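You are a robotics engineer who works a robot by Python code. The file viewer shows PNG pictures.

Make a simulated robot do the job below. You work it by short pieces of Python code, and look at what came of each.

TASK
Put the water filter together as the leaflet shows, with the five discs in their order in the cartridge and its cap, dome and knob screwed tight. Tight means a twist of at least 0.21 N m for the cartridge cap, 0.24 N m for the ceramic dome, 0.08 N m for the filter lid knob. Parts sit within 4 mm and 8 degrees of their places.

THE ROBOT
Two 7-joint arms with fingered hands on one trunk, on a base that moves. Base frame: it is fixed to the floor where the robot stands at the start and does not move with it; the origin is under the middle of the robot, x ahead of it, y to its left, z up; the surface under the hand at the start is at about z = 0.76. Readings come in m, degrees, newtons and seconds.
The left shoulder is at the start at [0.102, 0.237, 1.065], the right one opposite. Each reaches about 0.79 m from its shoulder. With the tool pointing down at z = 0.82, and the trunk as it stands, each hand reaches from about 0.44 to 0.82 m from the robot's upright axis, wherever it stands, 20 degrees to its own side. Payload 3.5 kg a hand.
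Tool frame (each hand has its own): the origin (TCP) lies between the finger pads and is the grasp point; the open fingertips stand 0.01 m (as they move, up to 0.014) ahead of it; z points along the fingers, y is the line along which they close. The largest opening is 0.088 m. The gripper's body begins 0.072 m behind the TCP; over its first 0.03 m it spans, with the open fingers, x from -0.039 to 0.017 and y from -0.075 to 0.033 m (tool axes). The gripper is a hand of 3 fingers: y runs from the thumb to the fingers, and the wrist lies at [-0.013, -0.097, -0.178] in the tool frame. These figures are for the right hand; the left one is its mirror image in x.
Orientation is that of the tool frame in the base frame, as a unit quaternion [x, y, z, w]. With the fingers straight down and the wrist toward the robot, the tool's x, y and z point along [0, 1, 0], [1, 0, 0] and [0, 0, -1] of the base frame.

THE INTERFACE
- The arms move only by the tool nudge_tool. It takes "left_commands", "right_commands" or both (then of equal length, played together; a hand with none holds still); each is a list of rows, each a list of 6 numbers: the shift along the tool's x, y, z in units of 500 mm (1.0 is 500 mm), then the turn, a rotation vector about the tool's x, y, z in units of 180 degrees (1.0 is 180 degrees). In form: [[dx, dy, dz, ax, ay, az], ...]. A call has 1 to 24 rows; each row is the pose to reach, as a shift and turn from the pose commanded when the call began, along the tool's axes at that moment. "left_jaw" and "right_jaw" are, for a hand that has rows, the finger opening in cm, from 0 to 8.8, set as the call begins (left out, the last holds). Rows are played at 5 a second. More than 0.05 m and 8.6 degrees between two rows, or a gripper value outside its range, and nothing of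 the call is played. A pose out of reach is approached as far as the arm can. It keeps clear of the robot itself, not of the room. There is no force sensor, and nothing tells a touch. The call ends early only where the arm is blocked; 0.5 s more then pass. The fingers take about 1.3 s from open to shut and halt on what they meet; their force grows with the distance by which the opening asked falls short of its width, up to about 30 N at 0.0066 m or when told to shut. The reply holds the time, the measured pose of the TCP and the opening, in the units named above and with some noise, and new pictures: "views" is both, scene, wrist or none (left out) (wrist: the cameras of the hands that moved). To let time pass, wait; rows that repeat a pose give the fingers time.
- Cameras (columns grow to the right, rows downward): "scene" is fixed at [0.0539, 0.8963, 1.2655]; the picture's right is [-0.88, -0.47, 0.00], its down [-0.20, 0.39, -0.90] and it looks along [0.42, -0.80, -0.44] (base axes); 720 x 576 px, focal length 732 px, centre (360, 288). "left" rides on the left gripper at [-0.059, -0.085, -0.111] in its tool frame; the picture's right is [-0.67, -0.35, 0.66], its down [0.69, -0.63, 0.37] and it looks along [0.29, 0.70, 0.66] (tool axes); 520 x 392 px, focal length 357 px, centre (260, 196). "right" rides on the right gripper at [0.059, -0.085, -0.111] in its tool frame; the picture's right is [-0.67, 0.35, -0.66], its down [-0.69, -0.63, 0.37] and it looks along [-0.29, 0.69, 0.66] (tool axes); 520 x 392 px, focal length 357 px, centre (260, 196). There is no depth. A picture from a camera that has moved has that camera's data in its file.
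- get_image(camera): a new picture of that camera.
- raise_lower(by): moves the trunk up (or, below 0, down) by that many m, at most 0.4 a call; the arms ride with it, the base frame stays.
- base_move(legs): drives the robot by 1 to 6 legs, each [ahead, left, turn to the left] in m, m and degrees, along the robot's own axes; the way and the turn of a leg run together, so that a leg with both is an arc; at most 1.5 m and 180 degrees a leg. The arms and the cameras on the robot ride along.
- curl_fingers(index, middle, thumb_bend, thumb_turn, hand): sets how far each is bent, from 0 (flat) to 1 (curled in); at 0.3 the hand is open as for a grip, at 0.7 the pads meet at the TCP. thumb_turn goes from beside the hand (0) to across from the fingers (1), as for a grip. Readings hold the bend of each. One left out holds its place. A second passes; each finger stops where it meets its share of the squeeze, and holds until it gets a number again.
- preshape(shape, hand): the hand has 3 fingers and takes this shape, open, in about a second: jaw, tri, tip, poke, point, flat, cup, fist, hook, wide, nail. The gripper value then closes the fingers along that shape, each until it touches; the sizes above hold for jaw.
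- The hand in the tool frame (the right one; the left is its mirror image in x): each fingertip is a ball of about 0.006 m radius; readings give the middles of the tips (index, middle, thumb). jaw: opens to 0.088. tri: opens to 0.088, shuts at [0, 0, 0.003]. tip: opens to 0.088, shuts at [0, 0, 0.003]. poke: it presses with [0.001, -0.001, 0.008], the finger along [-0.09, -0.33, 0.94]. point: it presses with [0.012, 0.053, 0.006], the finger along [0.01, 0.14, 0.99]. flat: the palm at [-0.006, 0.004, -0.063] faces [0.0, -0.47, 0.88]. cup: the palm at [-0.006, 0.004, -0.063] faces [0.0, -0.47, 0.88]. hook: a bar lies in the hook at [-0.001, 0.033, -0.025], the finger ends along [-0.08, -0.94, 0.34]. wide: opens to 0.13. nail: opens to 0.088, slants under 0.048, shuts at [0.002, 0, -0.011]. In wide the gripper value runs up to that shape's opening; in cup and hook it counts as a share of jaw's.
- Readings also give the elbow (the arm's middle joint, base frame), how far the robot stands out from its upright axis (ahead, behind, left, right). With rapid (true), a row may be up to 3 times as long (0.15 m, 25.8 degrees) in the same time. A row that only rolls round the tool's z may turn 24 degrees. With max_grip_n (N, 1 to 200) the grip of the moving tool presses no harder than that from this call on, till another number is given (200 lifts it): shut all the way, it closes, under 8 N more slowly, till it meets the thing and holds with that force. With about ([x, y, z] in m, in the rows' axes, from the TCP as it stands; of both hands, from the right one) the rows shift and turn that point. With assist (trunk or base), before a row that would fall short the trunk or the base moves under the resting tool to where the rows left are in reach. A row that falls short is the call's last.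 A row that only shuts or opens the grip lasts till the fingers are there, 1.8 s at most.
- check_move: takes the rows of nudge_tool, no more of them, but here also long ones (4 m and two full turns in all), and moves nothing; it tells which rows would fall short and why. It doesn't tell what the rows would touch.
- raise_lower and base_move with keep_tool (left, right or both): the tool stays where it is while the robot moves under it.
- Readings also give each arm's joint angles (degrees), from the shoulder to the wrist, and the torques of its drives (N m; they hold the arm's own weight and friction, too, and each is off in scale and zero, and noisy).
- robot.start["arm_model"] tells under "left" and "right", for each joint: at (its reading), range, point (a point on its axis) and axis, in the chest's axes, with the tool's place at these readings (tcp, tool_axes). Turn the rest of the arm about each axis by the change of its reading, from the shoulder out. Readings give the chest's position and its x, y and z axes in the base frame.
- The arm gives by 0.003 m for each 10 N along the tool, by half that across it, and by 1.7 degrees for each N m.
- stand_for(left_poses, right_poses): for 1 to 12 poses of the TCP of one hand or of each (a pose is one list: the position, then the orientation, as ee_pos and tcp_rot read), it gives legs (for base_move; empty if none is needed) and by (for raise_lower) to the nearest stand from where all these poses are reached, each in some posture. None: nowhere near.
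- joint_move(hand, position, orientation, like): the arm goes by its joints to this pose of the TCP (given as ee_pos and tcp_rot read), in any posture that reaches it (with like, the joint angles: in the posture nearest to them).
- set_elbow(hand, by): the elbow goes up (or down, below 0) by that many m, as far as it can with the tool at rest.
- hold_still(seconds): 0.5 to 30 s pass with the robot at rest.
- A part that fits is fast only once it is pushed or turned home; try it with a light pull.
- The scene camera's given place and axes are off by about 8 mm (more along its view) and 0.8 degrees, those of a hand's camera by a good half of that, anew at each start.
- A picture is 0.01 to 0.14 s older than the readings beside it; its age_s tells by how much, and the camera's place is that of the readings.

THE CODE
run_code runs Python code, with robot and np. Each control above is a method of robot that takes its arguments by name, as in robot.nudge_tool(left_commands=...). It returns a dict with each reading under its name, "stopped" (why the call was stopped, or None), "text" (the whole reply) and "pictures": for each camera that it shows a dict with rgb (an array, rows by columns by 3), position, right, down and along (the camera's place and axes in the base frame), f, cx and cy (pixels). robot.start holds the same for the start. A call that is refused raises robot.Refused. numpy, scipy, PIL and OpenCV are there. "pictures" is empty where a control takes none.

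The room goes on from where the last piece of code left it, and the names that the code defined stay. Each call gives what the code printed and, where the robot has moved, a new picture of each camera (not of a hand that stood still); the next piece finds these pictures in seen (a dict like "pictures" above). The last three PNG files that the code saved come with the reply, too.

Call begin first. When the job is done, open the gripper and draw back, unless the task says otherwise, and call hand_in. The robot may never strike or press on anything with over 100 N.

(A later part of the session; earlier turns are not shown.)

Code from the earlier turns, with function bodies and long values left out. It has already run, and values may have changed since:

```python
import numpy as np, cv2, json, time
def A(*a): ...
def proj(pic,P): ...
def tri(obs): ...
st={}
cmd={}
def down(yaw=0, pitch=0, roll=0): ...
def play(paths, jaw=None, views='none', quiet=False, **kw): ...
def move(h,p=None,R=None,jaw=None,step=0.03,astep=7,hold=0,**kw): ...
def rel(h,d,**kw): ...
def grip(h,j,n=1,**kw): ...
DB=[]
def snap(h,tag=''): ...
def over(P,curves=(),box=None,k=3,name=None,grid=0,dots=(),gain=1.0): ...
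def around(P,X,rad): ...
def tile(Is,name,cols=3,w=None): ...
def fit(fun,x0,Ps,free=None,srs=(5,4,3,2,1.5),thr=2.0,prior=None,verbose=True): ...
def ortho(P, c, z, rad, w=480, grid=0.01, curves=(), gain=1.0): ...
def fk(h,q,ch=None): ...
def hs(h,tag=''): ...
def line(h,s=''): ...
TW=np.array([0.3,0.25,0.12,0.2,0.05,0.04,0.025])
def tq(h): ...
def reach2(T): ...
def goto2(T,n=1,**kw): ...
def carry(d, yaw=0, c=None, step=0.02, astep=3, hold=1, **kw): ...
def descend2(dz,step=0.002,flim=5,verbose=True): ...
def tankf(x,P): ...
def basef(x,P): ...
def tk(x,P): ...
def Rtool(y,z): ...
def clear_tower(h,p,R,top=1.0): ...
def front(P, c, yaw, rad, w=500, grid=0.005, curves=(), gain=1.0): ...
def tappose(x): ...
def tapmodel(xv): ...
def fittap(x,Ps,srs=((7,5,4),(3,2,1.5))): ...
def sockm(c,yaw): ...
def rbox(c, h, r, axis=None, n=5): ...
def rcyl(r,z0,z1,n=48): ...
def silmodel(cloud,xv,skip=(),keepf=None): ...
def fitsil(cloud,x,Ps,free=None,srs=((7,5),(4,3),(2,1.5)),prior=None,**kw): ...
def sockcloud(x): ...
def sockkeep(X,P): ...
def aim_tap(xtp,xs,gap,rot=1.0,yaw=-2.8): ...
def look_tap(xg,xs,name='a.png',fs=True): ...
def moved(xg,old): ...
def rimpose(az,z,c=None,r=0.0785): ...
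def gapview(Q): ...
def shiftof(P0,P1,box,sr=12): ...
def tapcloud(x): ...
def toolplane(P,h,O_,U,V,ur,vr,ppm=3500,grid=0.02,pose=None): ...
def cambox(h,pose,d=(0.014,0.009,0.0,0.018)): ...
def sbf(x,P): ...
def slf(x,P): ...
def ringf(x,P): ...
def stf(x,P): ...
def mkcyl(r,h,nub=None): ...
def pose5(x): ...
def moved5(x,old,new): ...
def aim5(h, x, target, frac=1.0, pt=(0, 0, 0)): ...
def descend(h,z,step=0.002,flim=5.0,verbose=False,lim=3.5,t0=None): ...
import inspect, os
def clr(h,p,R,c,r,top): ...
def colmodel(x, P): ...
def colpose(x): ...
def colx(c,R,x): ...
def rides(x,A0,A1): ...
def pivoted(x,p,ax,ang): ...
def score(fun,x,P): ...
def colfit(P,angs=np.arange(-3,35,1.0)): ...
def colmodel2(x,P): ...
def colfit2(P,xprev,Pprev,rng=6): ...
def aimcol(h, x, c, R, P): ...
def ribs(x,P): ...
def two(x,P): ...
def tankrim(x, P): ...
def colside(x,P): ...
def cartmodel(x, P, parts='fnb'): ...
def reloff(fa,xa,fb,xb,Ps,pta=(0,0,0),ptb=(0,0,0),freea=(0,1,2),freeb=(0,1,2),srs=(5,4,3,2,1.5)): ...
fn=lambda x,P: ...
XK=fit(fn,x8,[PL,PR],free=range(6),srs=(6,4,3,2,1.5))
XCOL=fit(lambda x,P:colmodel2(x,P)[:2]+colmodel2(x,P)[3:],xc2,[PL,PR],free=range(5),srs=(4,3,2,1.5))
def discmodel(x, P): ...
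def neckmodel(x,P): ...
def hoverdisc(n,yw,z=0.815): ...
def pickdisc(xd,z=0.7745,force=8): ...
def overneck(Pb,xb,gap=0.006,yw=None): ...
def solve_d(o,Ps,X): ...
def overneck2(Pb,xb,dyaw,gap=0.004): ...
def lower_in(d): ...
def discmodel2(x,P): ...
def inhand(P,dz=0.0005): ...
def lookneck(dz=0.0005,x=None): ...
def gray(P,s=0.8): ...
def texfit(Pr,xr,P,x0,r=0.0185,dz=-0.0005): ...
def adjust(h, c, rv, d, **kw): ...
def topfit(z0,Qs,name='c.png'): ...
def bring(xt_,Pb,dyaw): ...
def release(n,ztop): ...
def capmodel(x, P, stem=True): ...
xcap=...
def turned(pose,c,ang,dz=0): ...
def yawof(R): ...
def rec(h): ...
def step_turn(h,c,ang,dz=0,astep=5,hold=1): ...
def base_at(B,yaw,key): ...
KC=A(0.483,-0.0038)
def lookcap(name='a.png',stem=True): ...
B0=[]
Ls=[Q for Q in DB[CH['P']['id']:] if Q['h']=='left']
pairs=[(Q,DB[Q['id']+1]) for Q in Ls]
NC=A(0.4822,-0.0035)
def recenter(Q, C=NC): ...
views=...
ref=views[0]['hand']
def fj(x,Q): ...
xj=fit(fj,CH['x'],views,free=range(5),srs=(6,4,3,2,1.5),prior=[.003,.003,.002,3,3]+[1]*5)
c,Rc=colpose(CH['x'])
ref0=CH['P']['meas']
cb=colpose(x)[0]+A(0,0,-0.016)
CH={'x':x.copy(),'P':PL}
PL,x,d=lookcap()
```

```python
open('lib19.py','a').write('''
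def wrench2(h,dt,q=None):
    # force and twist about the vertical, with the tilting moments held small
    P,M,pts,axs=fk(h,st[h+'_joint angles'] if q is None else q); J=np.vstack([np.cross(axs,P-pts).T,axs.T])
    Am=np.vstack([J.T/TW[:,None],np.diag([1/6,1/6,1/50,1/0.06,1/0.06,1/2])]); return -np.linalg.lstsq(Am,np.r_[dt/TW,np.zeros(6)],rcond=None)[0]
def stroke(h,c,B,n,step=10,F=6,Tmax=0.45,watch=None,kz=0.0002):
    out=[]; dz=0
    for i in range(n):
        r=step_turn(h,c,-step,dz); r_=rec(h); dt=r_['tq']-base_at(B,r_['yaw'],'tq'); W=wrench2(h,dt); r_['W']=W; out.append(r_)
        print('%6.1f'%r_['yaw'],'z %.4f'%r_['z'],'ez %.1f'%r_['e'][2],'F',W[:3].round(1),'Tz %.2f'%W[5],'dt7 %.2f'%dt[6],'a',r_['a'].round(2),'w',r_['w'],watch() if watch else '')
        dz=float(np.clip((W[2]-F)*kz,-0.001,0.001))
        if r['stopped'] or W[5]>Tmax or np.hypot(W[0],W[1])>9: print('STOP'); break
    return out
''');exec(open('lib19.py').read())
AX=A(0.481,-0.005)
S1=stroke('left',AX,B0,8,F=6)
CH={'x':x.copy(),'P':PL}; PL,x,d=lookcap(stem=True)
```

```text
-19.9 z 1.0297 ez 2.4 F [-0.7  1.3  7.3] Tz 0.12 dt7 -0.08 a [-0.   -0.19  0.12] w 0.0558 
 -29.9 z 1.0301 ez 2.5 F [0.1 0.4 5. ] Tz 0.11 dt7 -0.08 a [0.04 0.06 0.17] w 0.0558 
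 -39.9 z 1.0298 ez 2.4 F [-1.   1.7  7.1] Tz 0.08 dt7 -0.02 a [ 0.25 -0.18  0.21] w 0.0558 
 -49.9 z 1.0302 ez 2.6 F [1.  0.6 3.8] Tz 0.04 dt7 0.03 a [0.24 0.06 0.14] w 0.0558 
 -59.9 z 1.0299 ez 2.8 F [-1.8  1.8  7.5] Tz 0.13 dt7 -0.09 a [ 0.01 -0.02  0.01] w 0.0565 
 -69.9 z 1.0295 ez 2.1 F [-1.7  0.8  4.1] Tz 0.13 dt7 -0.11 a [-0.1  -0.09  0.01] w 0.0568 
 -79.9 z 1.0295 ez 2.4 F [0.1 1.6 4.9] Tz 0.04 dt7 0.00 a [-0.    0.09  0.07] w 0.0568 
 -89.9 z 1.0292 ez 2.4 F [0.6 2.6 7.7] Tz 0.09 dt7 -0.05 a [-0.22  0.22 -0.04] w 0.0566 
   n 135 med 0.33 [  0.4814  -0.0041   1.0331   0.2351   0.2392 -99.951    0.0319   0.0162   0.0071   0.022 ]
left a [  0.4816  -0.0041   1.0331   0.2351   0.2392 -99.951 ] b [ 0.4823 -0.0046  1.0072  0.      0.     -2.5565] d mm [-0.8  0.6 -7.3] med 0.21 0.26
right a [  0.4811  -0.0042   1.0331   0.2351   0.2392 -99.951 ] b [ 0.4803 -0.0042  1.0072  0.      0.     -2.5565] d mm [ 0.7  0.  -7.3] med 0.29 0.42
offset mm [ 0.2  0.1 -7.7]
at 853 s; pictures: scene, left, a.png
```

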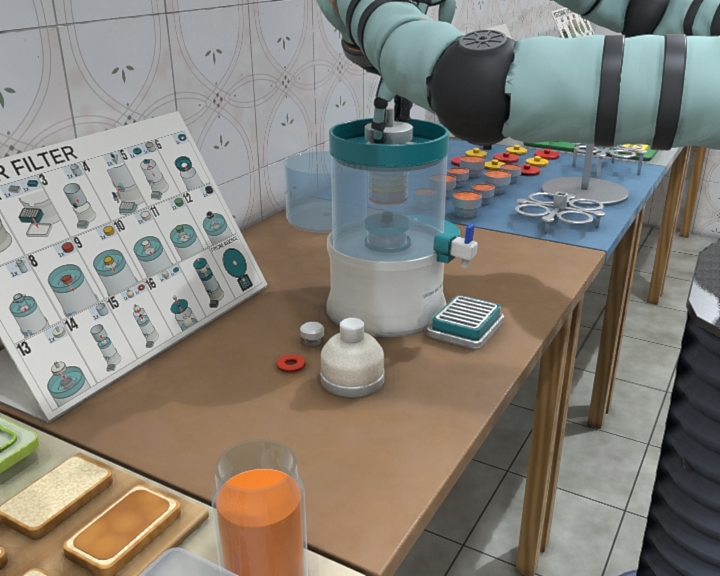

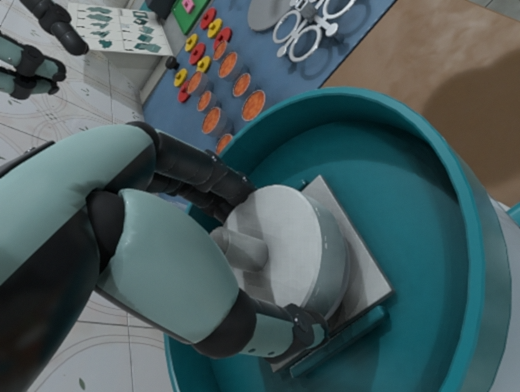

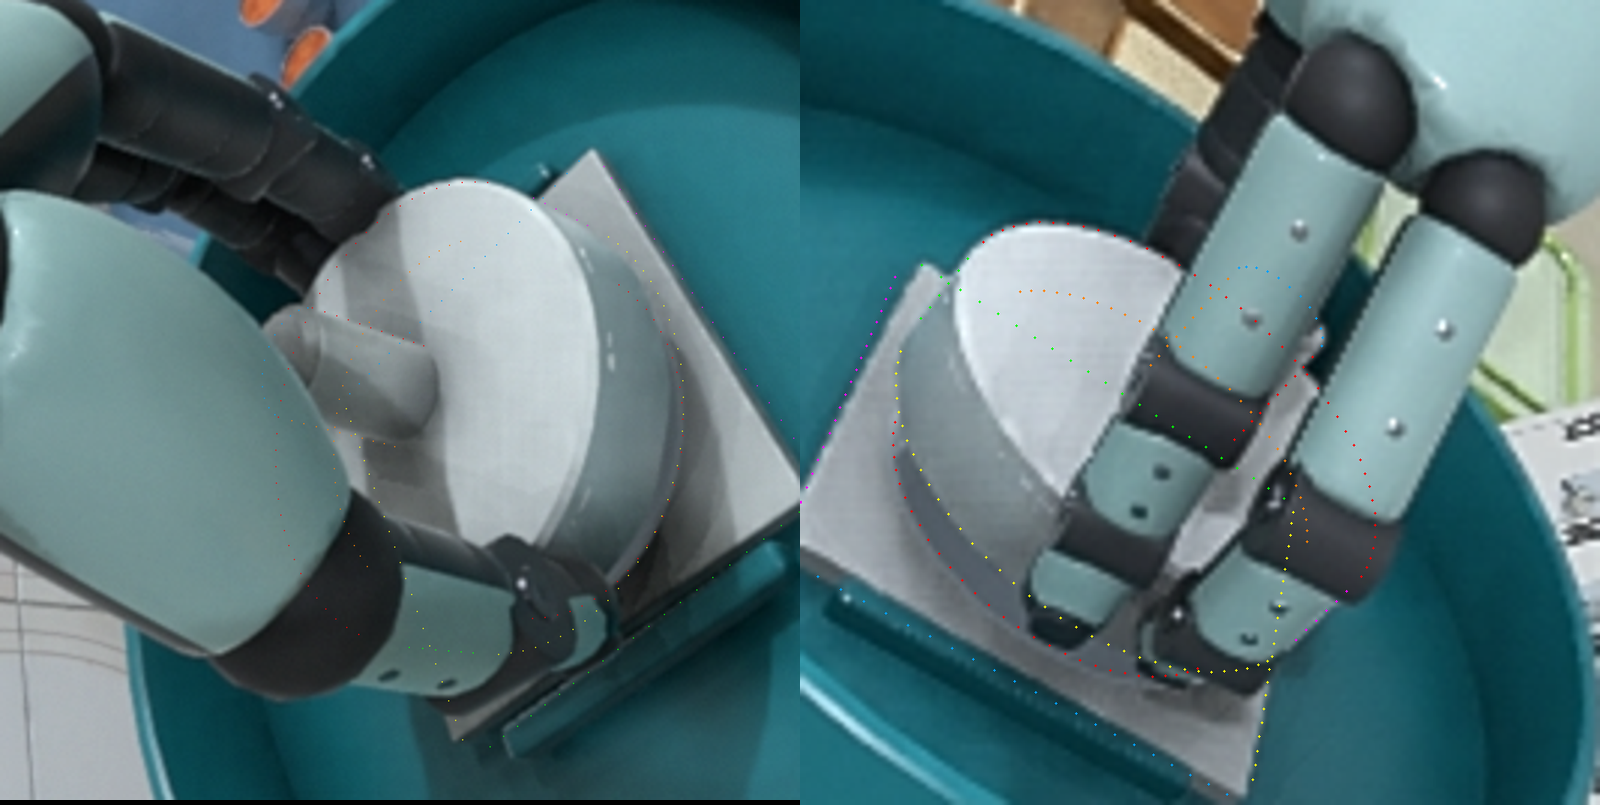

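```python
def flangeyaw(Q=None):
    Q=hs('right') if Q is None else Q; flangeyaw.Q=Q
    f=lambda x,P:cartmodel(x,P,'f')[2:4]
    b=fit(f,flangeyaw.x,[Q],free=[0,1,5],srs=(4,3,2),verbose=False,prior=[.002]*3+[1,1,5]+[1]*6); flangeyaw.x=b; return 'flange %.1f (%.4f %.4f)'%(b[5],b[0],b[1])
flangeyaw.x=XK.copy(); flangeyaw.x[5]=-6; print(flangeyaw())
def regrip(h,ax,ztcp,yaw,jopen,force,off=(0.0015,0.001),unload=0.002):
    rel(h,(0,0,unload),hold=1,quiet=True); grip(h,jopen,4)
    y0=yawof(cmd[h][1]); n=int(np.ceil(abs(yaw-y0)/7)); zc=max(cmd[h][0][2],ztcp)
    pose=lambda y,z:(A(ax[0],ax[1],z)-down(y).apply([off[0],off[1],0]),down(y))
    move(h,*pose(y0,zc),quiet=True,astep=3)
    play({h:[pose(y0+(yaw-y0)*i/n,zc) for i in range(1,n+1)]},quiet=True)
    # end by a small clockwise move, so that the drives' friction stands as in the stroke
    move(h,*pose(yaw-3,ztcp),quiet=True,hold=1); t0=tq(h); line(h,'open')
    grip(h,0,3,max_grip_n=force); print('w',st[h+'_grip_width'],st[h+'_fingertips'],'F',wrench2(h,tq(h)-t0).round(2)); return t0
AX=A(0.4815,-0.0045)
t0=regrip('left',AX,1.030,38,7.8,28)
rel('left',(0,0,-0.002),hold=1,quiet=True)
S2=stroke('left',AX,B0,13,F=7,Tmax=0.3,watch=flangeyaw)
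```

```text
flange -5.0 (0.4810 -0.0020)
open l cmd [ 0.4815 -0.0063  1.03  ] e [ 1.  -0.2  0.8] a [ 0.15  0.05 -0.18] w 0.0804 tq [17.0, 2.95, 6.99, -3.02, -0.35, -0.12, -0.05]
w 0.0565 [[-0.0051, 0.0361, 0.0045], [0.0105, 0.0362, 0.0023], [-0.0001, -0.0314, 0.0036]] F [-0.65 -0.38 -0.83  0.03 -0.01  0.  ]
  25.0 z 1.0297 ez 1.7 F [-2.3 -0.8  6.8] Tz 0.02 dt7 -0.05 a [-0.06 -0.1   0.  ] w 0.0548 flange -4.3 (0.4818 -0.0038)
  15.0 z 1.0293 ez 1.3 F [-0.4 -0.9  5.5] Tz 0.02 dt7 -0.06 a [0.16 0.02 0.11] w 0.0538 flange -4.5 (0.4823 -0.0017)
   5.0 z 1.0292 ez 1.6 F [-1.8 -0.8  4.8] Tz 0.09 dt7 -0.08 a [0.16 0.01 0.19] w 0.0538 flange -6.2 (0.4827 -0.0016)
  -5.0 z 1.0290 ez 1.8 F [-2.6  0.8  5.8] Tz 0.10 dt7 -0.05 a [ 0.23 -0.25  0.22] w 0.0538 flange -6.5 (0.4825 -0.0016)
 -15.0 z 1.0290 ez 2.0 F [-1.4  0.9  4.6] Tz 0.04 dt7 -0.01 a [ 0.23 -0.11  0.05] w 0.0538 flange -6.7 (0.4815 -0.0010)
 -25.0 z 1.0294 ez 2.9 F [-0.3  0.9  5.2] Tz 0.12 dt7 -0.05 a [-0.1  -0.06  0.09] w 0.0538 flange -6.6 (0.4815 -0.0009)
 -35.0 z 1.0292 ez 3.1 F [-1.8  2.6  7.7] Tz 0.13 dt7 -0.05 a [ 0.11 -0.2   0.03] w 0.0538 flange -6.8 (0.4831 -0.0015)
 -45.0 z 1.0285 ez 2.2 F [-1.5  2.4  5. ] Tz 0.12 dt7 -0.03 a [ 0.15 -0.06 -0.08] w 0.0539 flange -7.0 (0.4833 -0.0018)
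 -55.0 z 1.0283 ez 2.4 F [0.2 1.9 8. ] Tz 0.14 dt7 -0.06 a [ 0.07 -0.22 -0.09] w 0.0539 flange -7.0 (0.4817 -0.0014)
 -65.0 z 1.0286 ez 2.5 F [-0.7  1.2  4.8] Tz 0.08 dt7 -0.05 a [-0.16  0.2  -0.04] w 0.0538 flange -7.1 (0.4813 -0.0014)
 -75.0 z 1.0282 ez 2.6 F [1.4 2.3 9.1] Tz 0.02 dt7 0.00 a [-0.11 -0.01  0.06] w 0.0538 flange -7.2 (0.4811 -0.0016)
 -85.0 z 1.0282 ez 2.1 F [1.5 1.8 6.2] Tz 0.10 dt7 -0.04 a [-0.22 -0.12  0.16] w 0.0538 flange -7.4 (0.4807 -0.0017)
 -95.0 z 1.0282 ez 2.3 F [1.1 2.1 6. ] Tz 0.08 dt7 -0.05 a [-0.23 -0.1  -0.04] w 0.0538 flange -7.6 (0.4798 -0.0023)
at 874 s; pictures: scene, left
```

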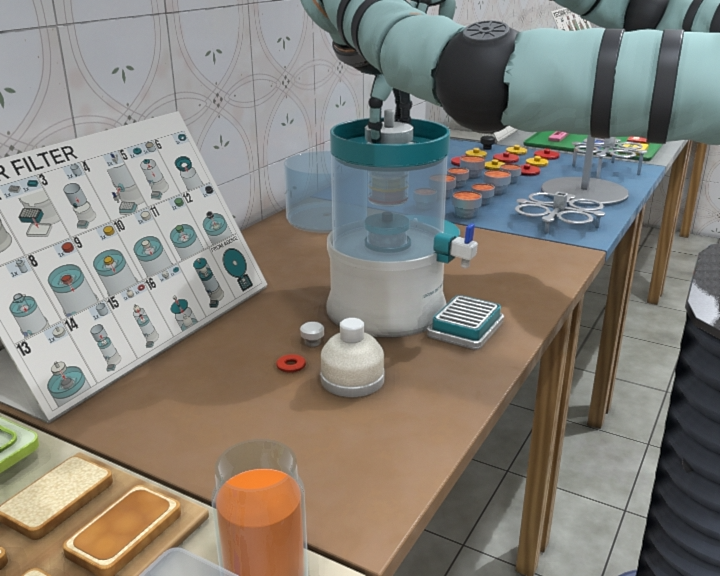

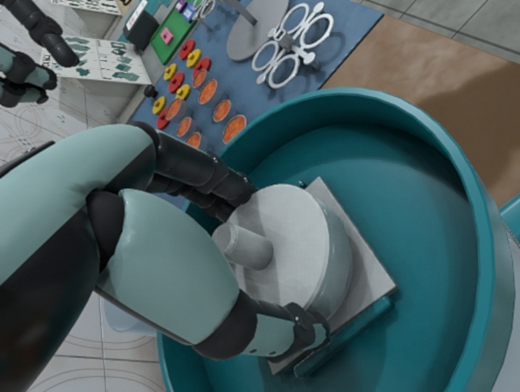

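```python
t0=regrip('left',AX,1.0285,38,7.8,28)
rel('left',(0,0,-0.0035),hold=1,quiet=True)
S3=stroke('left',AX,B0,13,F=12,Tmax=0.28,watch=flangeyaw)
PR=hs('right'); over(PR,[],around(PR,A(*KC,1.02),0.07),5,'a.png',gain=1.2)
```

```text
open l cmd [ 0.4815 -0.0063  1.0285] e [ 0.5 -0.2  1. ] a [ 0.05 -0.15  0.08] w 0.0791 tq [17.23, 3.7, 6.9, -2.74, -0.39, -0.13, -0.03]
w 0.0495 [[-0.0054, 0.0339, 0.0034], [0.0104, 0.0352, 0.0035], [-0.0008, -0.0343, 0.0029]] F [-0.38 -0.31 -0.7   0.01 -0.04 -0.  ]
  25.0 z 1.0276 ez 2.6 F [-0.9 -1.2  8.1] Tz 0.02 dt7 -0.09 a [ 0.17 -0.38 -0.09] w 0.0493 flange -6.6 (0.4795 -0.0046)
  15.0 z 1.0271 ez 2.9 F [-0.7 -1.6 10.6] Tz 0.04 dt7 -0.12 a [ 0.2  -0.3   0.11] w 0.0481 flange -7.9 (0.4798 -0.0044)
   5.0 z 1.0272 ez 3.3 F [-1.7 -1.   7.3] Tz 0.09 dt7 -0.10 a [ 0.18 -0.48 -0.06] w 0.048 flange -7.4 (0.4795 -0.0037)
  -5.0 z 1.0274 ez 4.4 F [-3.1 -0.7 11. ] Tz 0.12 dt7 -0.13 a [ 0.15 -0.33 -0.11] w 0.048 flange -7.1 (0.4794 -0.0037)
 -15.0 z 1.0273 ez 4.5 F [-3.1 -0.7 10.7] Tz 0.14 dt7 -0.14 a [-0.06 -0.48  0.05] w 0.048 flange -7.5 (0.4796 -0.0036)
 -25.0 z 1.0271 ez 4.6 F [-2.8 -0.1 10.9] Tz 0.16 dt7 -0.15 a [-0.3  -0.6   0.35] w 0.048 flange -7.3 (0.4794 -0.0037)
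 -35.0 z 1.0269 ez 4.6 F [-4.   0.5 14.2] Tz 0.15 dt7 -0.15 a [-0.15 -0.21  0.03] w 0.0479 flange -7.3 (0.4796 -0.0035)
 -45.0 z 1.0276 ez 4.9 F [-2.8  1.7  9.4] Tz 0.06 dt7 -0.05 a [-0.15  0.06 -0.08] w 0.0479 flange -7.3 (0.4807 -0.0019)
 -55.0 z 1.0272 ez 5.0 F [-3.7  1.4 12. ] Tz 0.13 dt7 -0.14 a [-0.22 -0.07 -0.09] w 0.0479 flange -7.4 (0.4809 -0.0018)
 -65.0 z 1.0268 ez 4.6 F [-3.3  0.4 12.8] Tz 0.12 dt7 -0.18 a [-0.29 -0.3   0.18] w 0.0479 flange -7.6 (0.4809 -0.0017)
 -75.0 z 1.0268 ez 4.4 F [-2.7  1.6 10.5] Tz 0.05 dt7 -0.11 a [-0.21 -0.14  0.06] w 0.0479 flange -7.3 (0.4810 -0.0017)
 -85.0 z 1.0269 ez 4.8 F [-2.9  1.1 10.9] Tz 0.04 dt7 -0.15 a [-0.35  0.1   0.39] w 0.0478 flange -7.6 (0.4817 -0.0016)
 -95.0 z 1.0266 ez 4.7 F [-1.2  1.9 12.8] Tz 0.06 dt7 -0.16 a [-0.47 -0.21 -0.04] w 0.0478 flange -7.7 (0.4818 -0.0018)
at 894 s; pictures: scene, left, a.png
```

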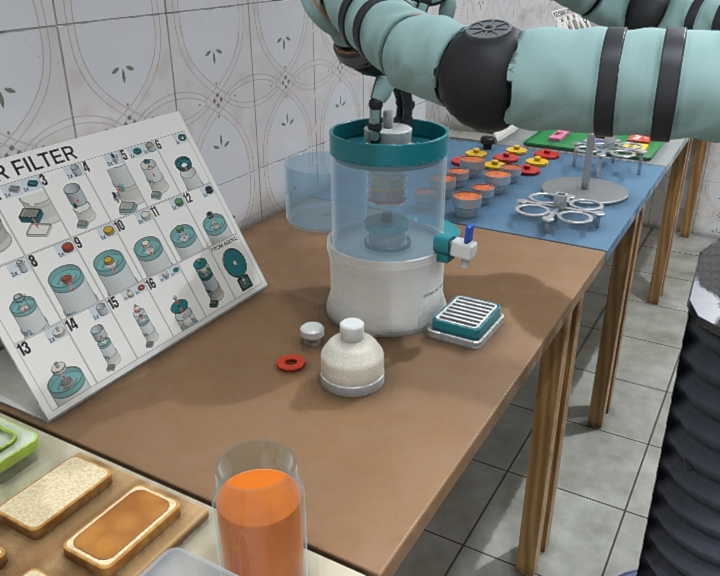

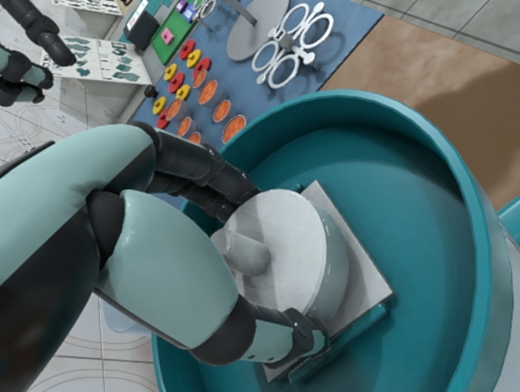

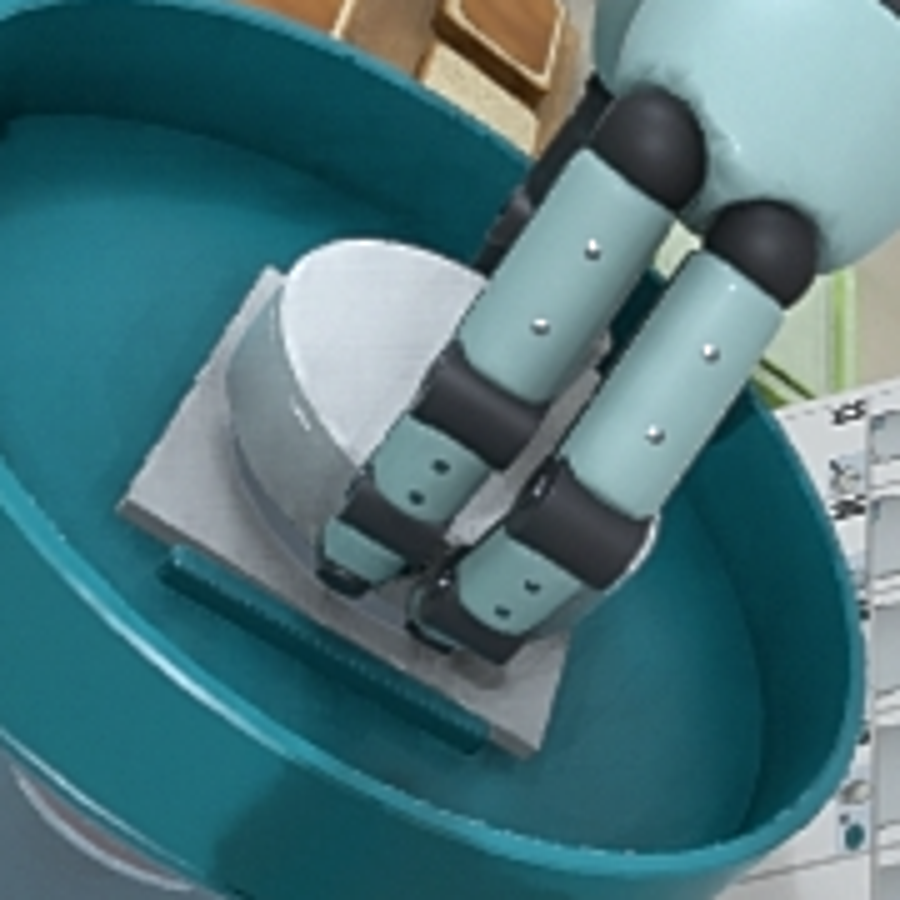

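```python
def capz(Q,x0):
    x=fit(capmodel,x0,[Q],free=[0,2],srs=(4,3,2,1.5),prior=[.002,.0003,.003,1,1]+[1]*5); return x
t0=regrip('left',AX,1.0275,-7,7.8,3) if False else None
rel('left',(0,0,0.0045),hold=1,quiet=True); grip('left',7.8,4); step_turn('left',AX,85,astep=7)
PR=hs('right'); PL=hs('left'); Ps=snap('scene')
xc_=A(0.4805,-0.0045,1.031,0,0,0,*xcap[6:])
old=DB[CH['P']['id']+1]
for Q in(old,PR): capz(Q,xc_+A(0,0,0.003*(Q is old),*[0]*7))
xc_=fit(capmodel,xc_,[PL,PR],free=range(5),srs=(4,3,2,1.5),prior=[.002,.002,.003,1,1]+[1]*5)
tile([over(Q,capmodel(xc_,Q),around(Q,A(*KC,1.025),0.055),6,gain=1.2) for Q in(old,PR)],'a.png',2,800)
```

```text
off left [ 3.1071 -0.0269 -0.2599] [-0.1195 -0.1095 -0.0438]
   n 119 med 0.21 [ 0.4799 -0.0045  1.034   0.      0.      0.      0.0319  0.0162  0.0071  0.022 ]
   n 120 med 0.25 [ 0.4825 -0.0045  1.0327  0.      0.      0.      0.0319  0.0162  0.0071  0.022 ]
   n 129 med 0.51 [ 0.4794 -0.006   1.0335 -0.0181 -3.1972  0.      0.0319  0.0162  0.0071  0.022 ]
at 899 s; pictures: scene, left, a.png
```

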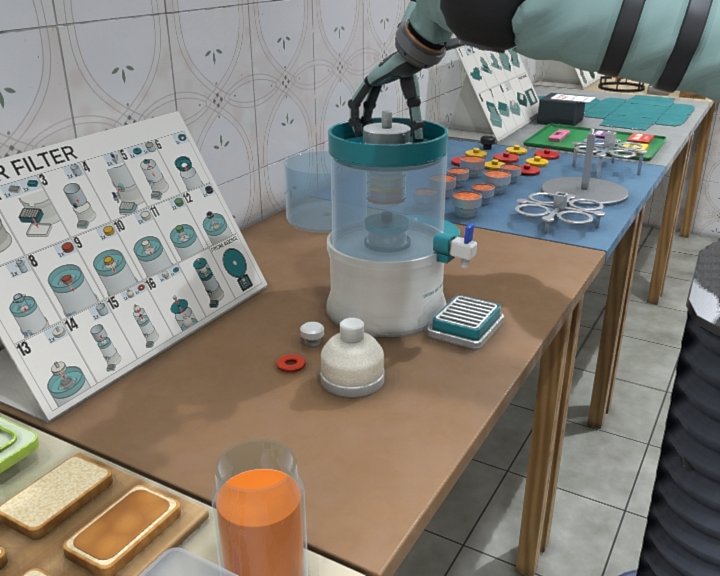

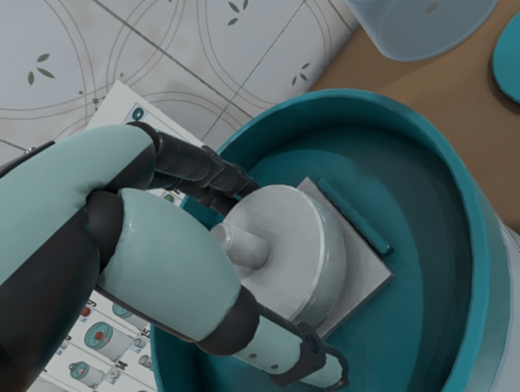

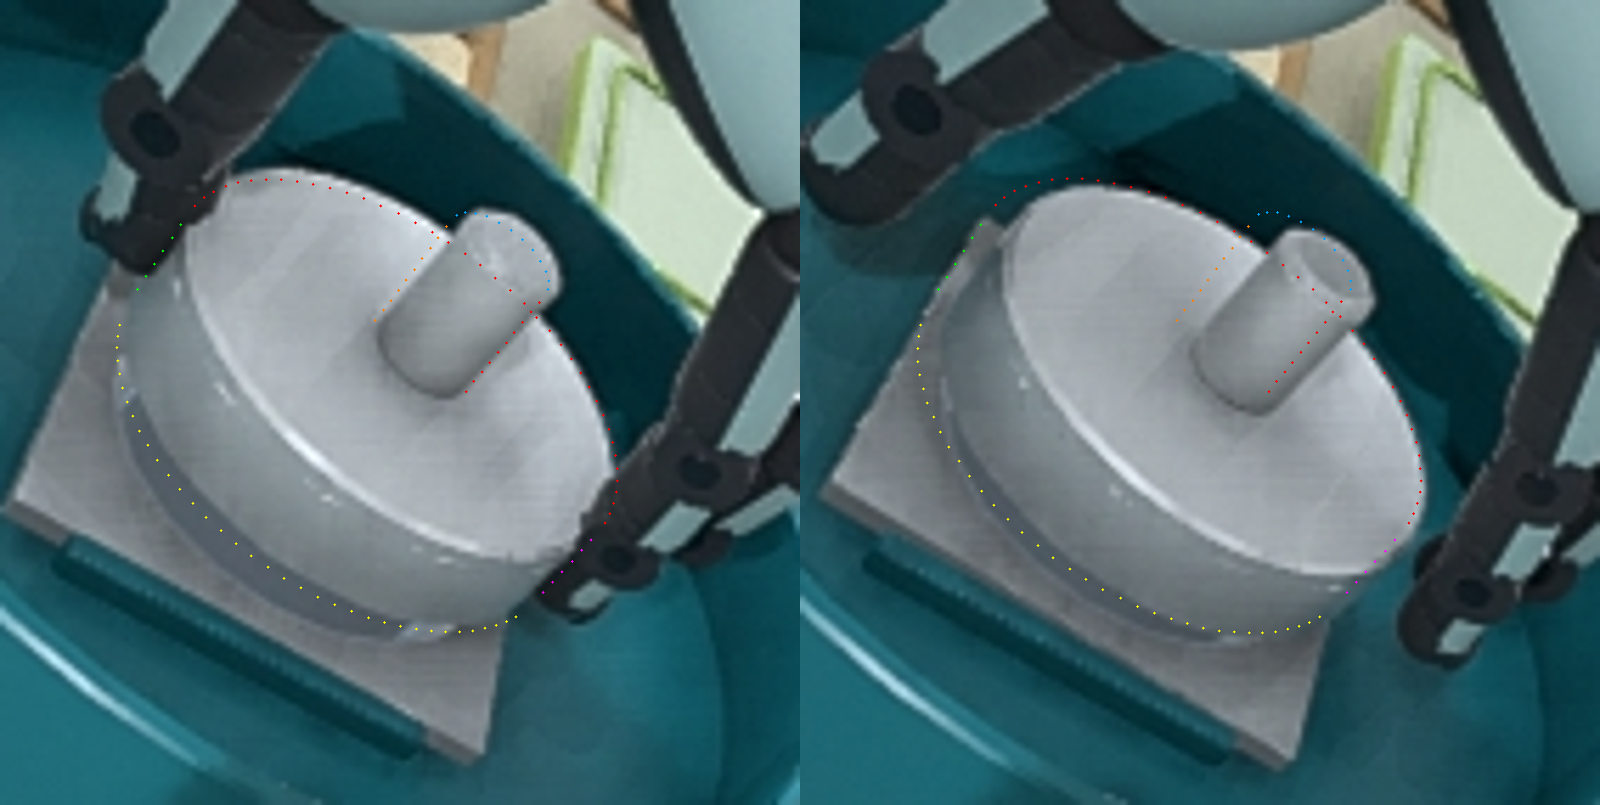

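```python
def capxy(z,name='a.png'):
    PR=hs('right'); PL=hs('left'); xs=[]
    for Q in(PL,PR):
        best=max(((score(capmodel,A(AX[0]+dx,AX[1]+dy,z,0,0,0,*xcap[6:]),Q),dx,dy) for dx in np.arange(-.005,.0051,.001) for dy in np.arange(-.005,.0051,.001)))
        xs.append(fit(capmodel,A(AX[0]+best[1],AX[1]+best[2],z,0,0,0,*xcap[6:]),[Q],free=[0,1],srs=(2,1.5),verbose=False))
    X,_=tri([(Q,*proj(Q,x[:3])) for Q,x in zip((PL,PR),xs)]); print('left',xs[0][:2],'right',xs[1][:2],'tri',X)
    tile([over(Q,capmodel(x,Q),around(Q,A(*AX,1.025),0.055),6,gain=1.2) for Q,x in zip((PL,PR),xs)],name,2,700); return X
X=capxy(1.032)
AX=A(0.4825,-0.0045)
t0=regrip('left',AX,1.0275,38,7.8,28,unload=0)
rel('left',(0,0,-0.0035),hold=1,quiet=True)
S4=stroke('left',AX,B0,13,F=12,Tmax=0.28,watch=flangeyaw)
```

```text
left [ 0.4845 -0.0038] right [ 0.4828 -0.0035] tri [ 0.4827 -0.0045  1.0332]
open l cmd [ 0.4825 -0.0063  1.0275] e [-0.  -1.2  2.4] a [0.26 0.25 0.08] w 0.0777 tq [18.16, 3.05, 6.7, -3.11, -0.29, -0.17, 0.0]
w 0.0486 [[-0.0057, 0.0356, 0.0036], [0.0088, 0.0362, 0.0032], [0.0005, -0.033, 0.0017]] F [-0.66 -0.5  -0.2   0.04  0.01  0.05]
  25.0 z 1.0279 ez 3.9 F [-0.  -1.3 10.9] Tz -0.11 dt7 -0.04 a [ 0.19 -0.12  0.32] w 0.0481 flange -7.6 (0.4831 -0.0016)
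  15.0 z 1.0278 ez 4.0 F [-3.  -1.1  9.8] Tz 0.07 dt7 -0.09 a [ 0.13 -0.39  0.11] w 0.0481 flange -8.7 (0.4835 -0.0014)
   5.0 z 1.0267 ez 3.4 F [-2.6 -0.7  9.8] Tz 0.07 dt7 -0.09 a [ 0.1  -0.4   0.03] w 0.0478 flange -8.2 (0.4834 -0.0025)
  -5.0 z 1.0266 ez 3.7 F [-4.6  0.   9.8] Tz 0.13 dt7 -0.09 a [-0.01 -0.32  0.22] w 0.0478 flange -7.4 (0.4833 -0.0023)
 -15.0 z 1.0265 ez 4.0 F [-3.9 -0.5 10. ] Tz 0.15 dt7 -0.13 a [-0.06 -0.48 -0.21] w 0.0478 flange -8.1 (0.4835 -0.0025)
 -25.0 z 1.0271 ez 5.0 F [-4.6  1.2 11.6] Tz 0.18 dt7 -0.15 a [ 0.03 -0.25 -0.07] w 0.0477 flange -8.3 (0.4836 -0.0025)
 -35.0 z 1.0270 ez 5.0 F [-4.5  0.3 12.2] Tz 0.19 dt7 -0.15 a [-0.15 -0.46  0.44] w 0.0477 flange -7.8 (0.4834 -0.0024)
 -45.0 z 1.0268 ez 4.8 F [-4.7  0.6 13.6] Tz 0.10 dt7 -0.13 a [-0.47 -0.07  0.18] w 0.0479 flange -8.0 (0.4836 -0.0026)
 -55.0 z 1.0268 ez 4.5 F [-4.2  1.  10.2] Tz 0.08 dt7 -0.13 a [-0.25  0.04  0.17] w 0.0479 flange -8.1 (0.4835 -0.0024)
 -65.0 z 1.0259 ez 3.9 F [-3.6  0.9  9.7] Tz 0.13 dt7 -0.17 a [-0.25  0.06  0.07] w 0.0465 flange -8.1 (0.4843 -0.0022)
 -75.0 z 1.0258 ez 4.3 F [-3.   0.7  8.6] Tz 0.03 dt7 -0.10 a [-0.31 -0.27  0.17] w 0.0465 flange -8.3 (0.4837 0.0003)
 -85.0 z 1.0254 ez 4.6 F [-1.6  2.7 12.3] Tz 0.08 dt7 -0.14 a [-0.11 -0.   -0.07] w 0.0465 flange -8.3 (0.4837 0.0002)
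 -95.0 z 1.0256 ez 4.7 F [-0.7  2.6 13.9] Tz 0.05 dt7 -0.14 a [-0.24 -0.22  0.07] w 0.0462 flange -8.3 (0.4838 0.0002)
at 917 s; pictures: scene, left, a.png
```

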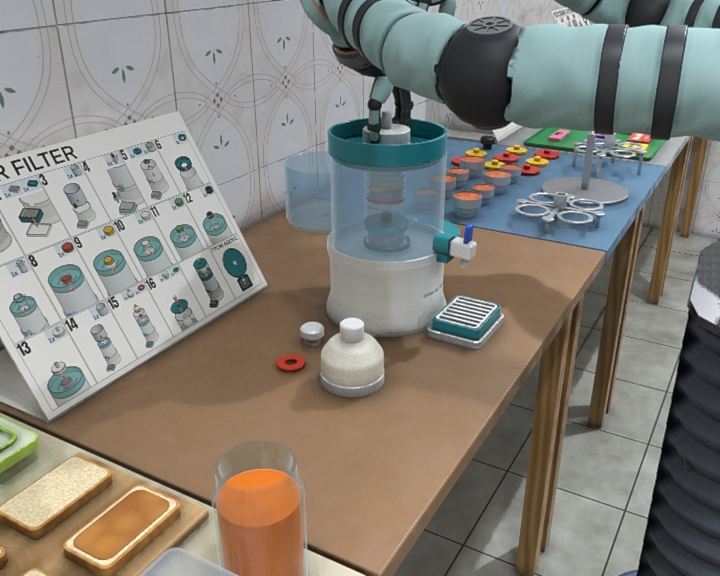

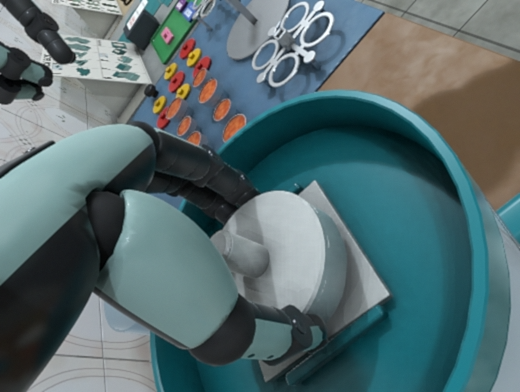

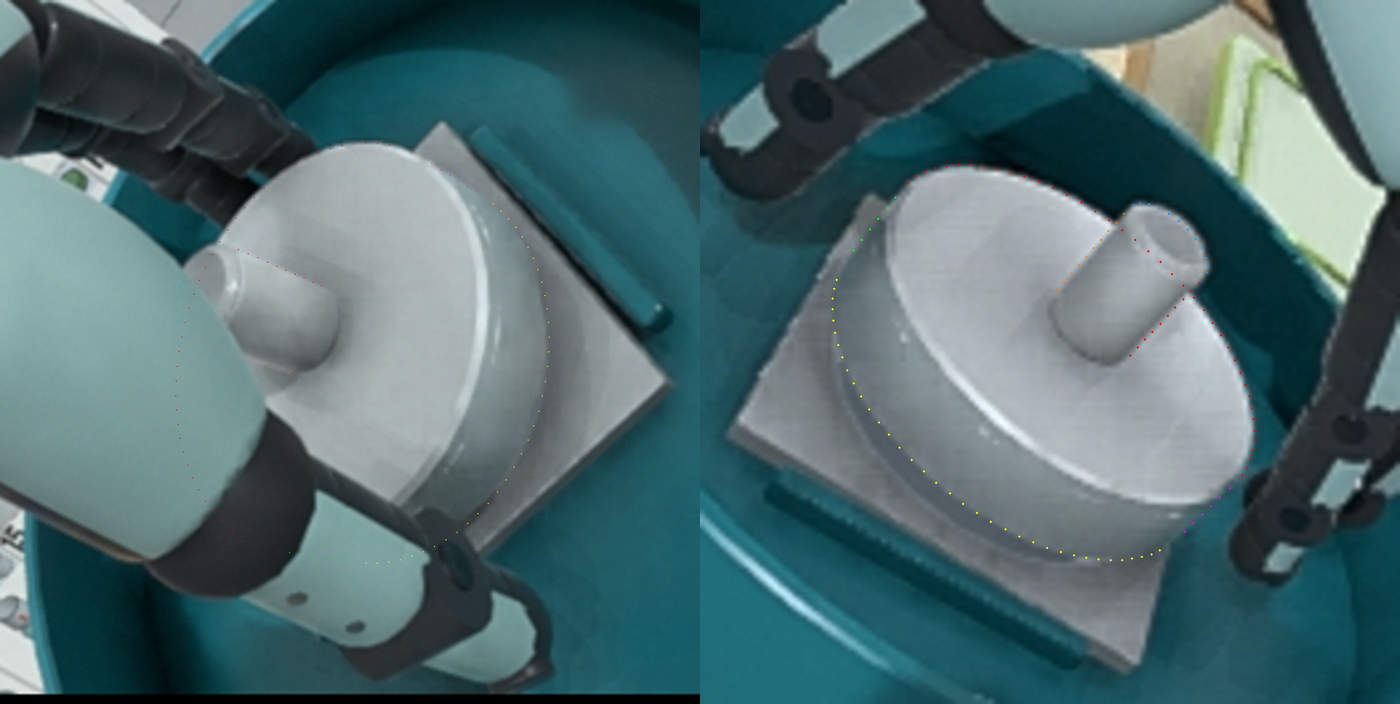

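```python
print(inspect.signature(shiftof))
Sref=[Q for Q in DB if Q['h']=='scene' and Q['id']<XCOL.size+275][-1]; print(Sref['id'])
AX=A(0.4835,-0.0035)
t0=regrip('left',AX,1.026,38,7.9,28,unload=0.0045)
rel('left',(-0.0012,-0.0004,-0.003),hold=1,quiet=True); AX=AX+A(-0.002,-0.001)
S5=stroke('left',AX,B0,13,F=12,Tmax=0.28,watch=flangeyaw)
Ps=snap('scene')
for nm,b in(('stand',(330,270,440,335)),('tap',(435,222,480,270)),('collar',(322,135,360,170))): print(nm,shiftof(Sref,Ps,b))
```

```text
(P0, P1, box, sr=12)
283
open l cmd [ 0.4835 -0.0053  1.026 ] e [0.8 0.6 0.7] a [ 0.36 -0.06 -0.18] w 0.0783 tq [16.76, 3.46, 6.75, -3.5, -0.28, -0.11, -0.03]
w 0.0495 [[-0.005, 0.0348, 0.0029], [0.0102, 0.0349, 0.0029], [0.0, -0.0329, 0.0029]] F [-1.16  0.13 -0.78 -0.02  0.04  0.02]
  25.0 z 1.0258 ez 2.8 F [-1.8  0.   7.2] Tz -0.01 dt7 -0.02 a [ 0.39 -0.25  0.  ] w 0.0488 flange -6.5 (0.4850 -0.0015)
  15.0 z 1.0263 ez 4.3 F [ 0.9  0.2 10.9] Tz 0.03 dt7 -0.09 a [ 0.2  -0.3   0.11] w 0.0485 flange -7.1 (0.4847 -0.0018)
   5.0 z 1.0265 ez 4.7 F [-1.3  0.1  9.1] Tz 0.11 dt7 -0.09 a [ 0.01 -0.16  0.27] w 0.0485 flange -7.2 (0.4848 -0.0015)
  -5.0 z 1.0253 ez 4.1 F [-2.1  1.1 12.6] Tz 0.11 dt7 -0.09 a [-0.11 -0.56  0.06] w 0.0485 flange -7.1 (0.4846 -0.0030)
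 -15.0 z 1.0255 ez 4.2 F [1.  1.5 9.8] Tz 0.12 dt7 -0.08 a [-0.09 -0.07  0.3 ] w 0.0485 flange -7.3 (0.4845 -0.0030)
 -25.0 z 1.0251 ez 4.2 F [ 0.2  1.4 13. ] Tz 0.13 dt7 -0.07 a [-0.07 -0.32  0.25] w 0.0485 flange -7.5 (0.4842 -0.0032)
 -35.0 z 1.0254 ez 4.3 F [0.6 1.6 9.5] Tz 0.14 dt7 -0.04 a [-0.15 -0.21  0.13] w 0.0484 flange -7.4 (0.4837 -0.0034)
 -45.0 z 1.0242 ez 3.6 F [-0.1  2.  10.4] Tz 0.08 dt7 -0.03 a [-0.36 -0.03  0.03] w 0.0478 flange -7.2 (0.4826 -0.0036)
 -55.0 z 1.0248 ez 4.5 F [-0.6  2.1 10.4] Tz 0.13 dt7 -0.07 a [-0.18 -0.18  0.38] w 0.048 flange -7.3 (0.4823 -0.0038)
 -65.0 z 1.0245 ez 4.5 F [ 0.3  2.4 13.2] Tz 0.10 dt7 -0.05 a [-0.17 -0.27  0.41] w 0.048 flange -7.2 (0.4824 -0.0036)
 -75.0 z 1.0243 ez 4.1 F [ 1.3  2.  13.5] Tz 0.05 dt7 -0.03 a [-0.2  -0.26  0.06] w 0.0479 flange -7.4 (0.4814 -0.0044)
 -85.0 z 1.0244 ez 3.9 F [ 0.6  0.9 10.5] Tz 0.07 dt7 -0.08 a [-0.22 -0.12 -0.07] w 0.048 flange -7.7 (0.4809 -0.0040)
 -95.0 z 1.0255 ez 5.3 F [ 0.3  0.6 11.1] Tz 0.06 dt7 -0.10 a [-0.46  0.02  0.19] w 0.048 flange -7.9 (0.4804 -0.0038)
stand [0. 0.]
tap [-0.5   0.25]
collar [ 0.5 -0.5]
at 937 s; pictures: scene
```

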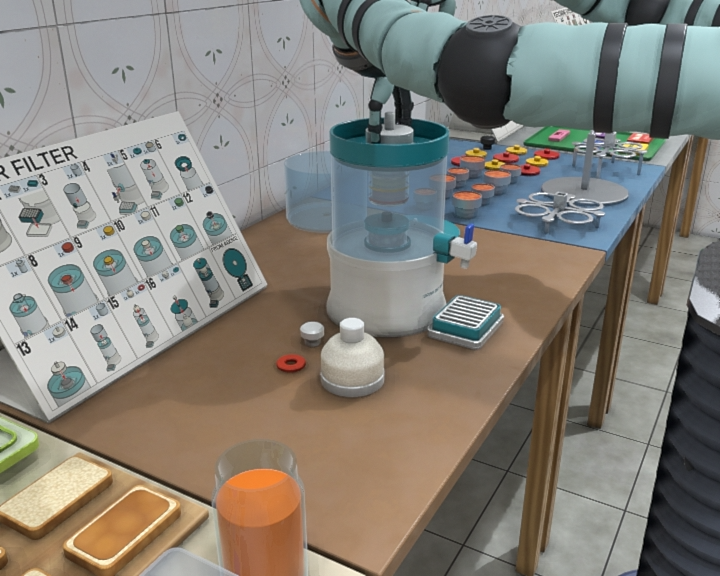

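```python
AX=A(0.4815,-0.0048)
t0=regrip('left',AX,1.025,38,7.9,28,unload=0.0045)
rel('left',(0,0,-0.0035),hold=1,quiet=True)
S6=stroke('left',AX,B0,13,F=13,Tmax=0.26,watch=flangeyaw)
PR=hs('right'); over(PR,[],around(PR,A(*KC,1.02),0.07),5,'a.png',gain=1.2)
```

```text
open l cmd [ 0.4815 -0.0066  1.025 ] e [ 0.5 -2.1 -1.1] a [ 0.21  0.41 -0.13] w 0.0806 tq [17.0, 3.72, 6.82, -2.8, -0.4, -0.08, -0.04]
w 0.0557 [[-0.0049, 0.0363, 0.0055], [0.0099, 0.0363, 0.0033], [-0.0011, -0.0331, 0.0032]] F [-1.54  0.    1.71 -0.03 -0.04 -0.03]
  25.0 z 1.0254 ez 3.9 F [-5.3 -0.7  9.1] Tz 0.04 dt7 -0.02 a [ 0.    0.   -0.09] w 0.0557 flange -6.1 (0.4817 -0.0023)
  15.0 z 1.0241 ez 3.4 F [-4.  -1.4 11.1] Tz 0.04 dt7 -0.07 a [ 0.18 -0.14 -0.05] w 0.0556 flange -7.9 (0.4825 -0.0024)
   5.0 z 1.0240 ez 3.7 F [-2.5  0.2 10.2] Tz 0.06 dt7 -0.06 a [ 0.25 -0.07  0.11] w 0.0556 flange -7.7 (0.4825 -0.0020)
  -5.0 z 1.0236 ez 3.8 F [-6.6  1.1 15.2] Tz 0.11 dt7 -0.09 a [-0.09 -0.24  0.22] w 0.0557 flange -8.2 (0.4828 -0.0021)
 -15.0 z 1.0238 ez 3.6 F [-2.9  1.  10.9] Tz 0.16 dt7 -0.09 a [ 0.14 -0.18 -0.11] w 0.0551 flange -7.8 (0.4828 -0.0022)
 -25.0 z 1.0237 ez 3.9 F [-2.2  1.5 10. ] Tz 0.14 dt7 -0.09 a [-0.04 -0.16 -0.  ] w 0.0531 flange -7.7 (0.4842 -0.0022)
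 -35.0 z 1.0233 ez 4.1 F [-3.3  2.2 13.6] Tz 0.13 dt7 -0.07 a [ 0.   -0.26  0.18] w 0.0531 flange -7.7 (0.4840 -0.0030)
 -45.0 z 1.0232 ez 3.9 F [-4.5  1.7 12.5] Tz 0.19 dt7 -0.13 a [-0.06 -0.15  0.13] w 0.0531 flange -8.1 (0.4844 -0.0030)
 -55.0 z 1.0235 ez 4.3 F [-2.6  2.   9.7] Tz 0.11 dt7 -0.08 a [-0.07 -0.14  0.17] w 0.0531 flange -8.3 (0.4845 -0.0031)
 -65.0 z 1.0232 ez 4.6 F [-2.3  2.1 12.7] Tz 0.13 dt7 -0.12 a [-0.2  -0.16  0.29] w 0.0531 flange -8.3 (0.4844 -0.0030)
 -75.0 z 1.0231 ez 4.6 F [-1.   2.3 13. ] Tz 0.16 dt7 -0.14 a [-0.18 -0.37  0.17] w 0.0531 flange -9.3 (0.4831 -0.0037)
 -85.0 z 1.0223 ez 3.8 F [ 0.9  1.9 13.6] Tz 0.16 dt7 -0.16 a [-0.23  0.1   0.5 ] w 0.0531 flange -10.0 (0.4827 -0.0038)
 -95.0 z 1.0227 ez 4.1 F [-1.3  2.1 11.6] Tz 0.15 dt7 -0.24 a [-0.22  0.12  0.3 ] w 0.0531 flange -15.8 (0.4824 -0.0045)
at 958 s; pictures: scene, left, a.png
```

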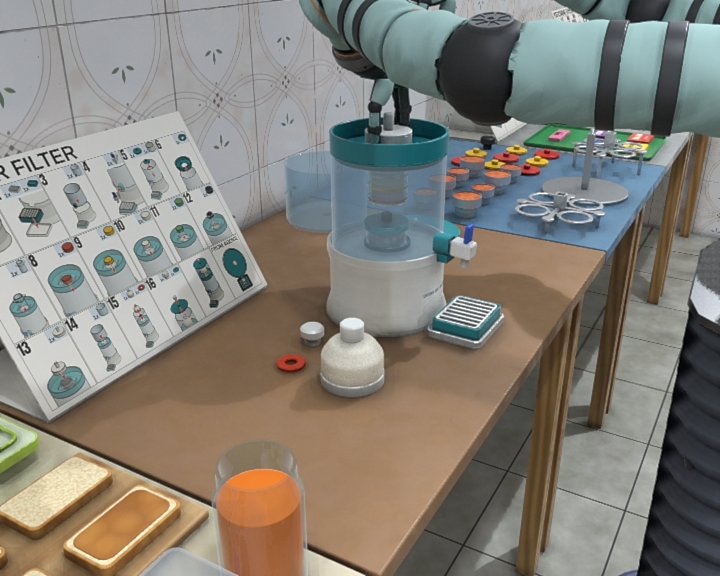

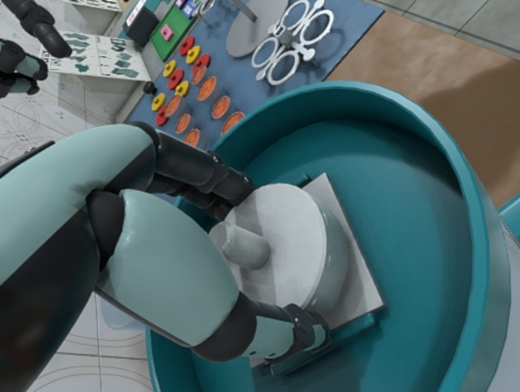

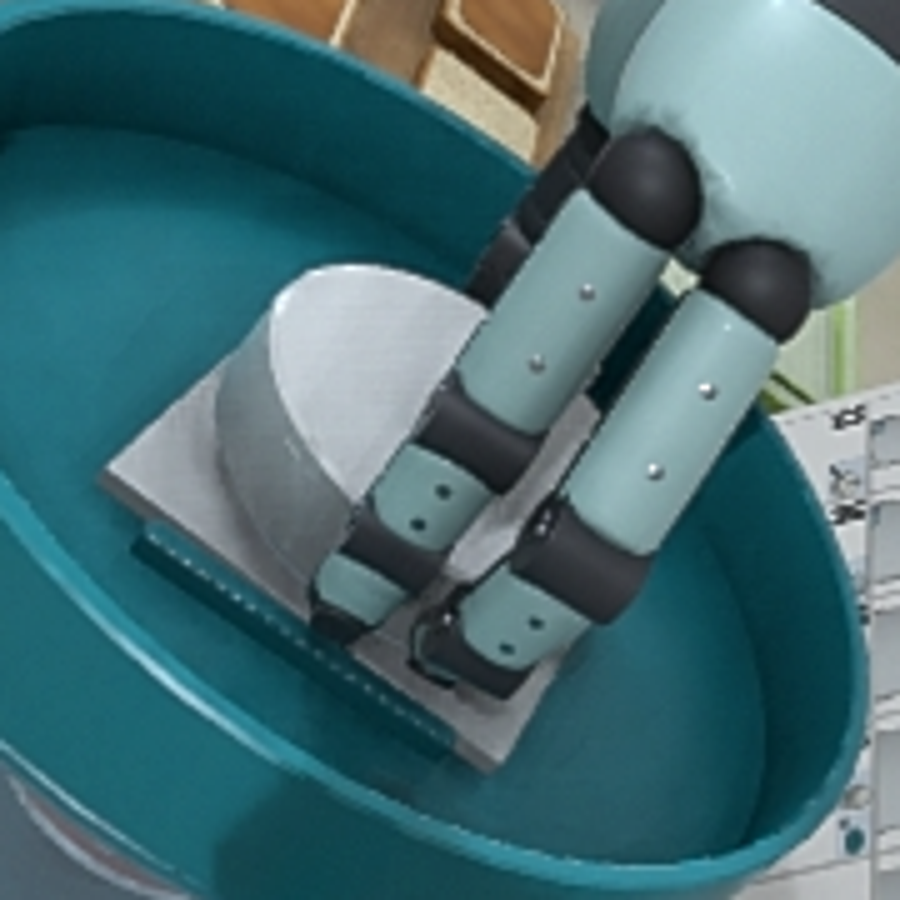

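```python
rel('left',(0,0,0.0045),hold=1,quiet=True); grip('left',7.9,4); rel('left',(0,0,0.003),quiet=True); step_turn('left',AX,105,astep=7)
X=capxy(1.0285,'b.png'); PR,PL=DB[-2],DB[-1]
tile([ortho(Q,AX,1.007,0.06,750,grid=0,gain=1.2) for Q in(PL,PR)],'a.png',2)
Ps=snap('scene')
for nm,b in(('stand',(330,270,440,335)),('tap',(435,222,480,270)),('collar',(322,135,360,170))): print(nm,shiftof(Sref,Ps,b))
```

```text
left [ 0.4842 -0.0062] right [ 0.4829 -0.0052] tri [ 0.4822 -0.008   1.0308]
stand [-0.5  -0.25]
tap [-0.75  0.  ]
collar [-0.25 -0.25]
at 966 s; pictures: scene, left, b.png, a.png
```

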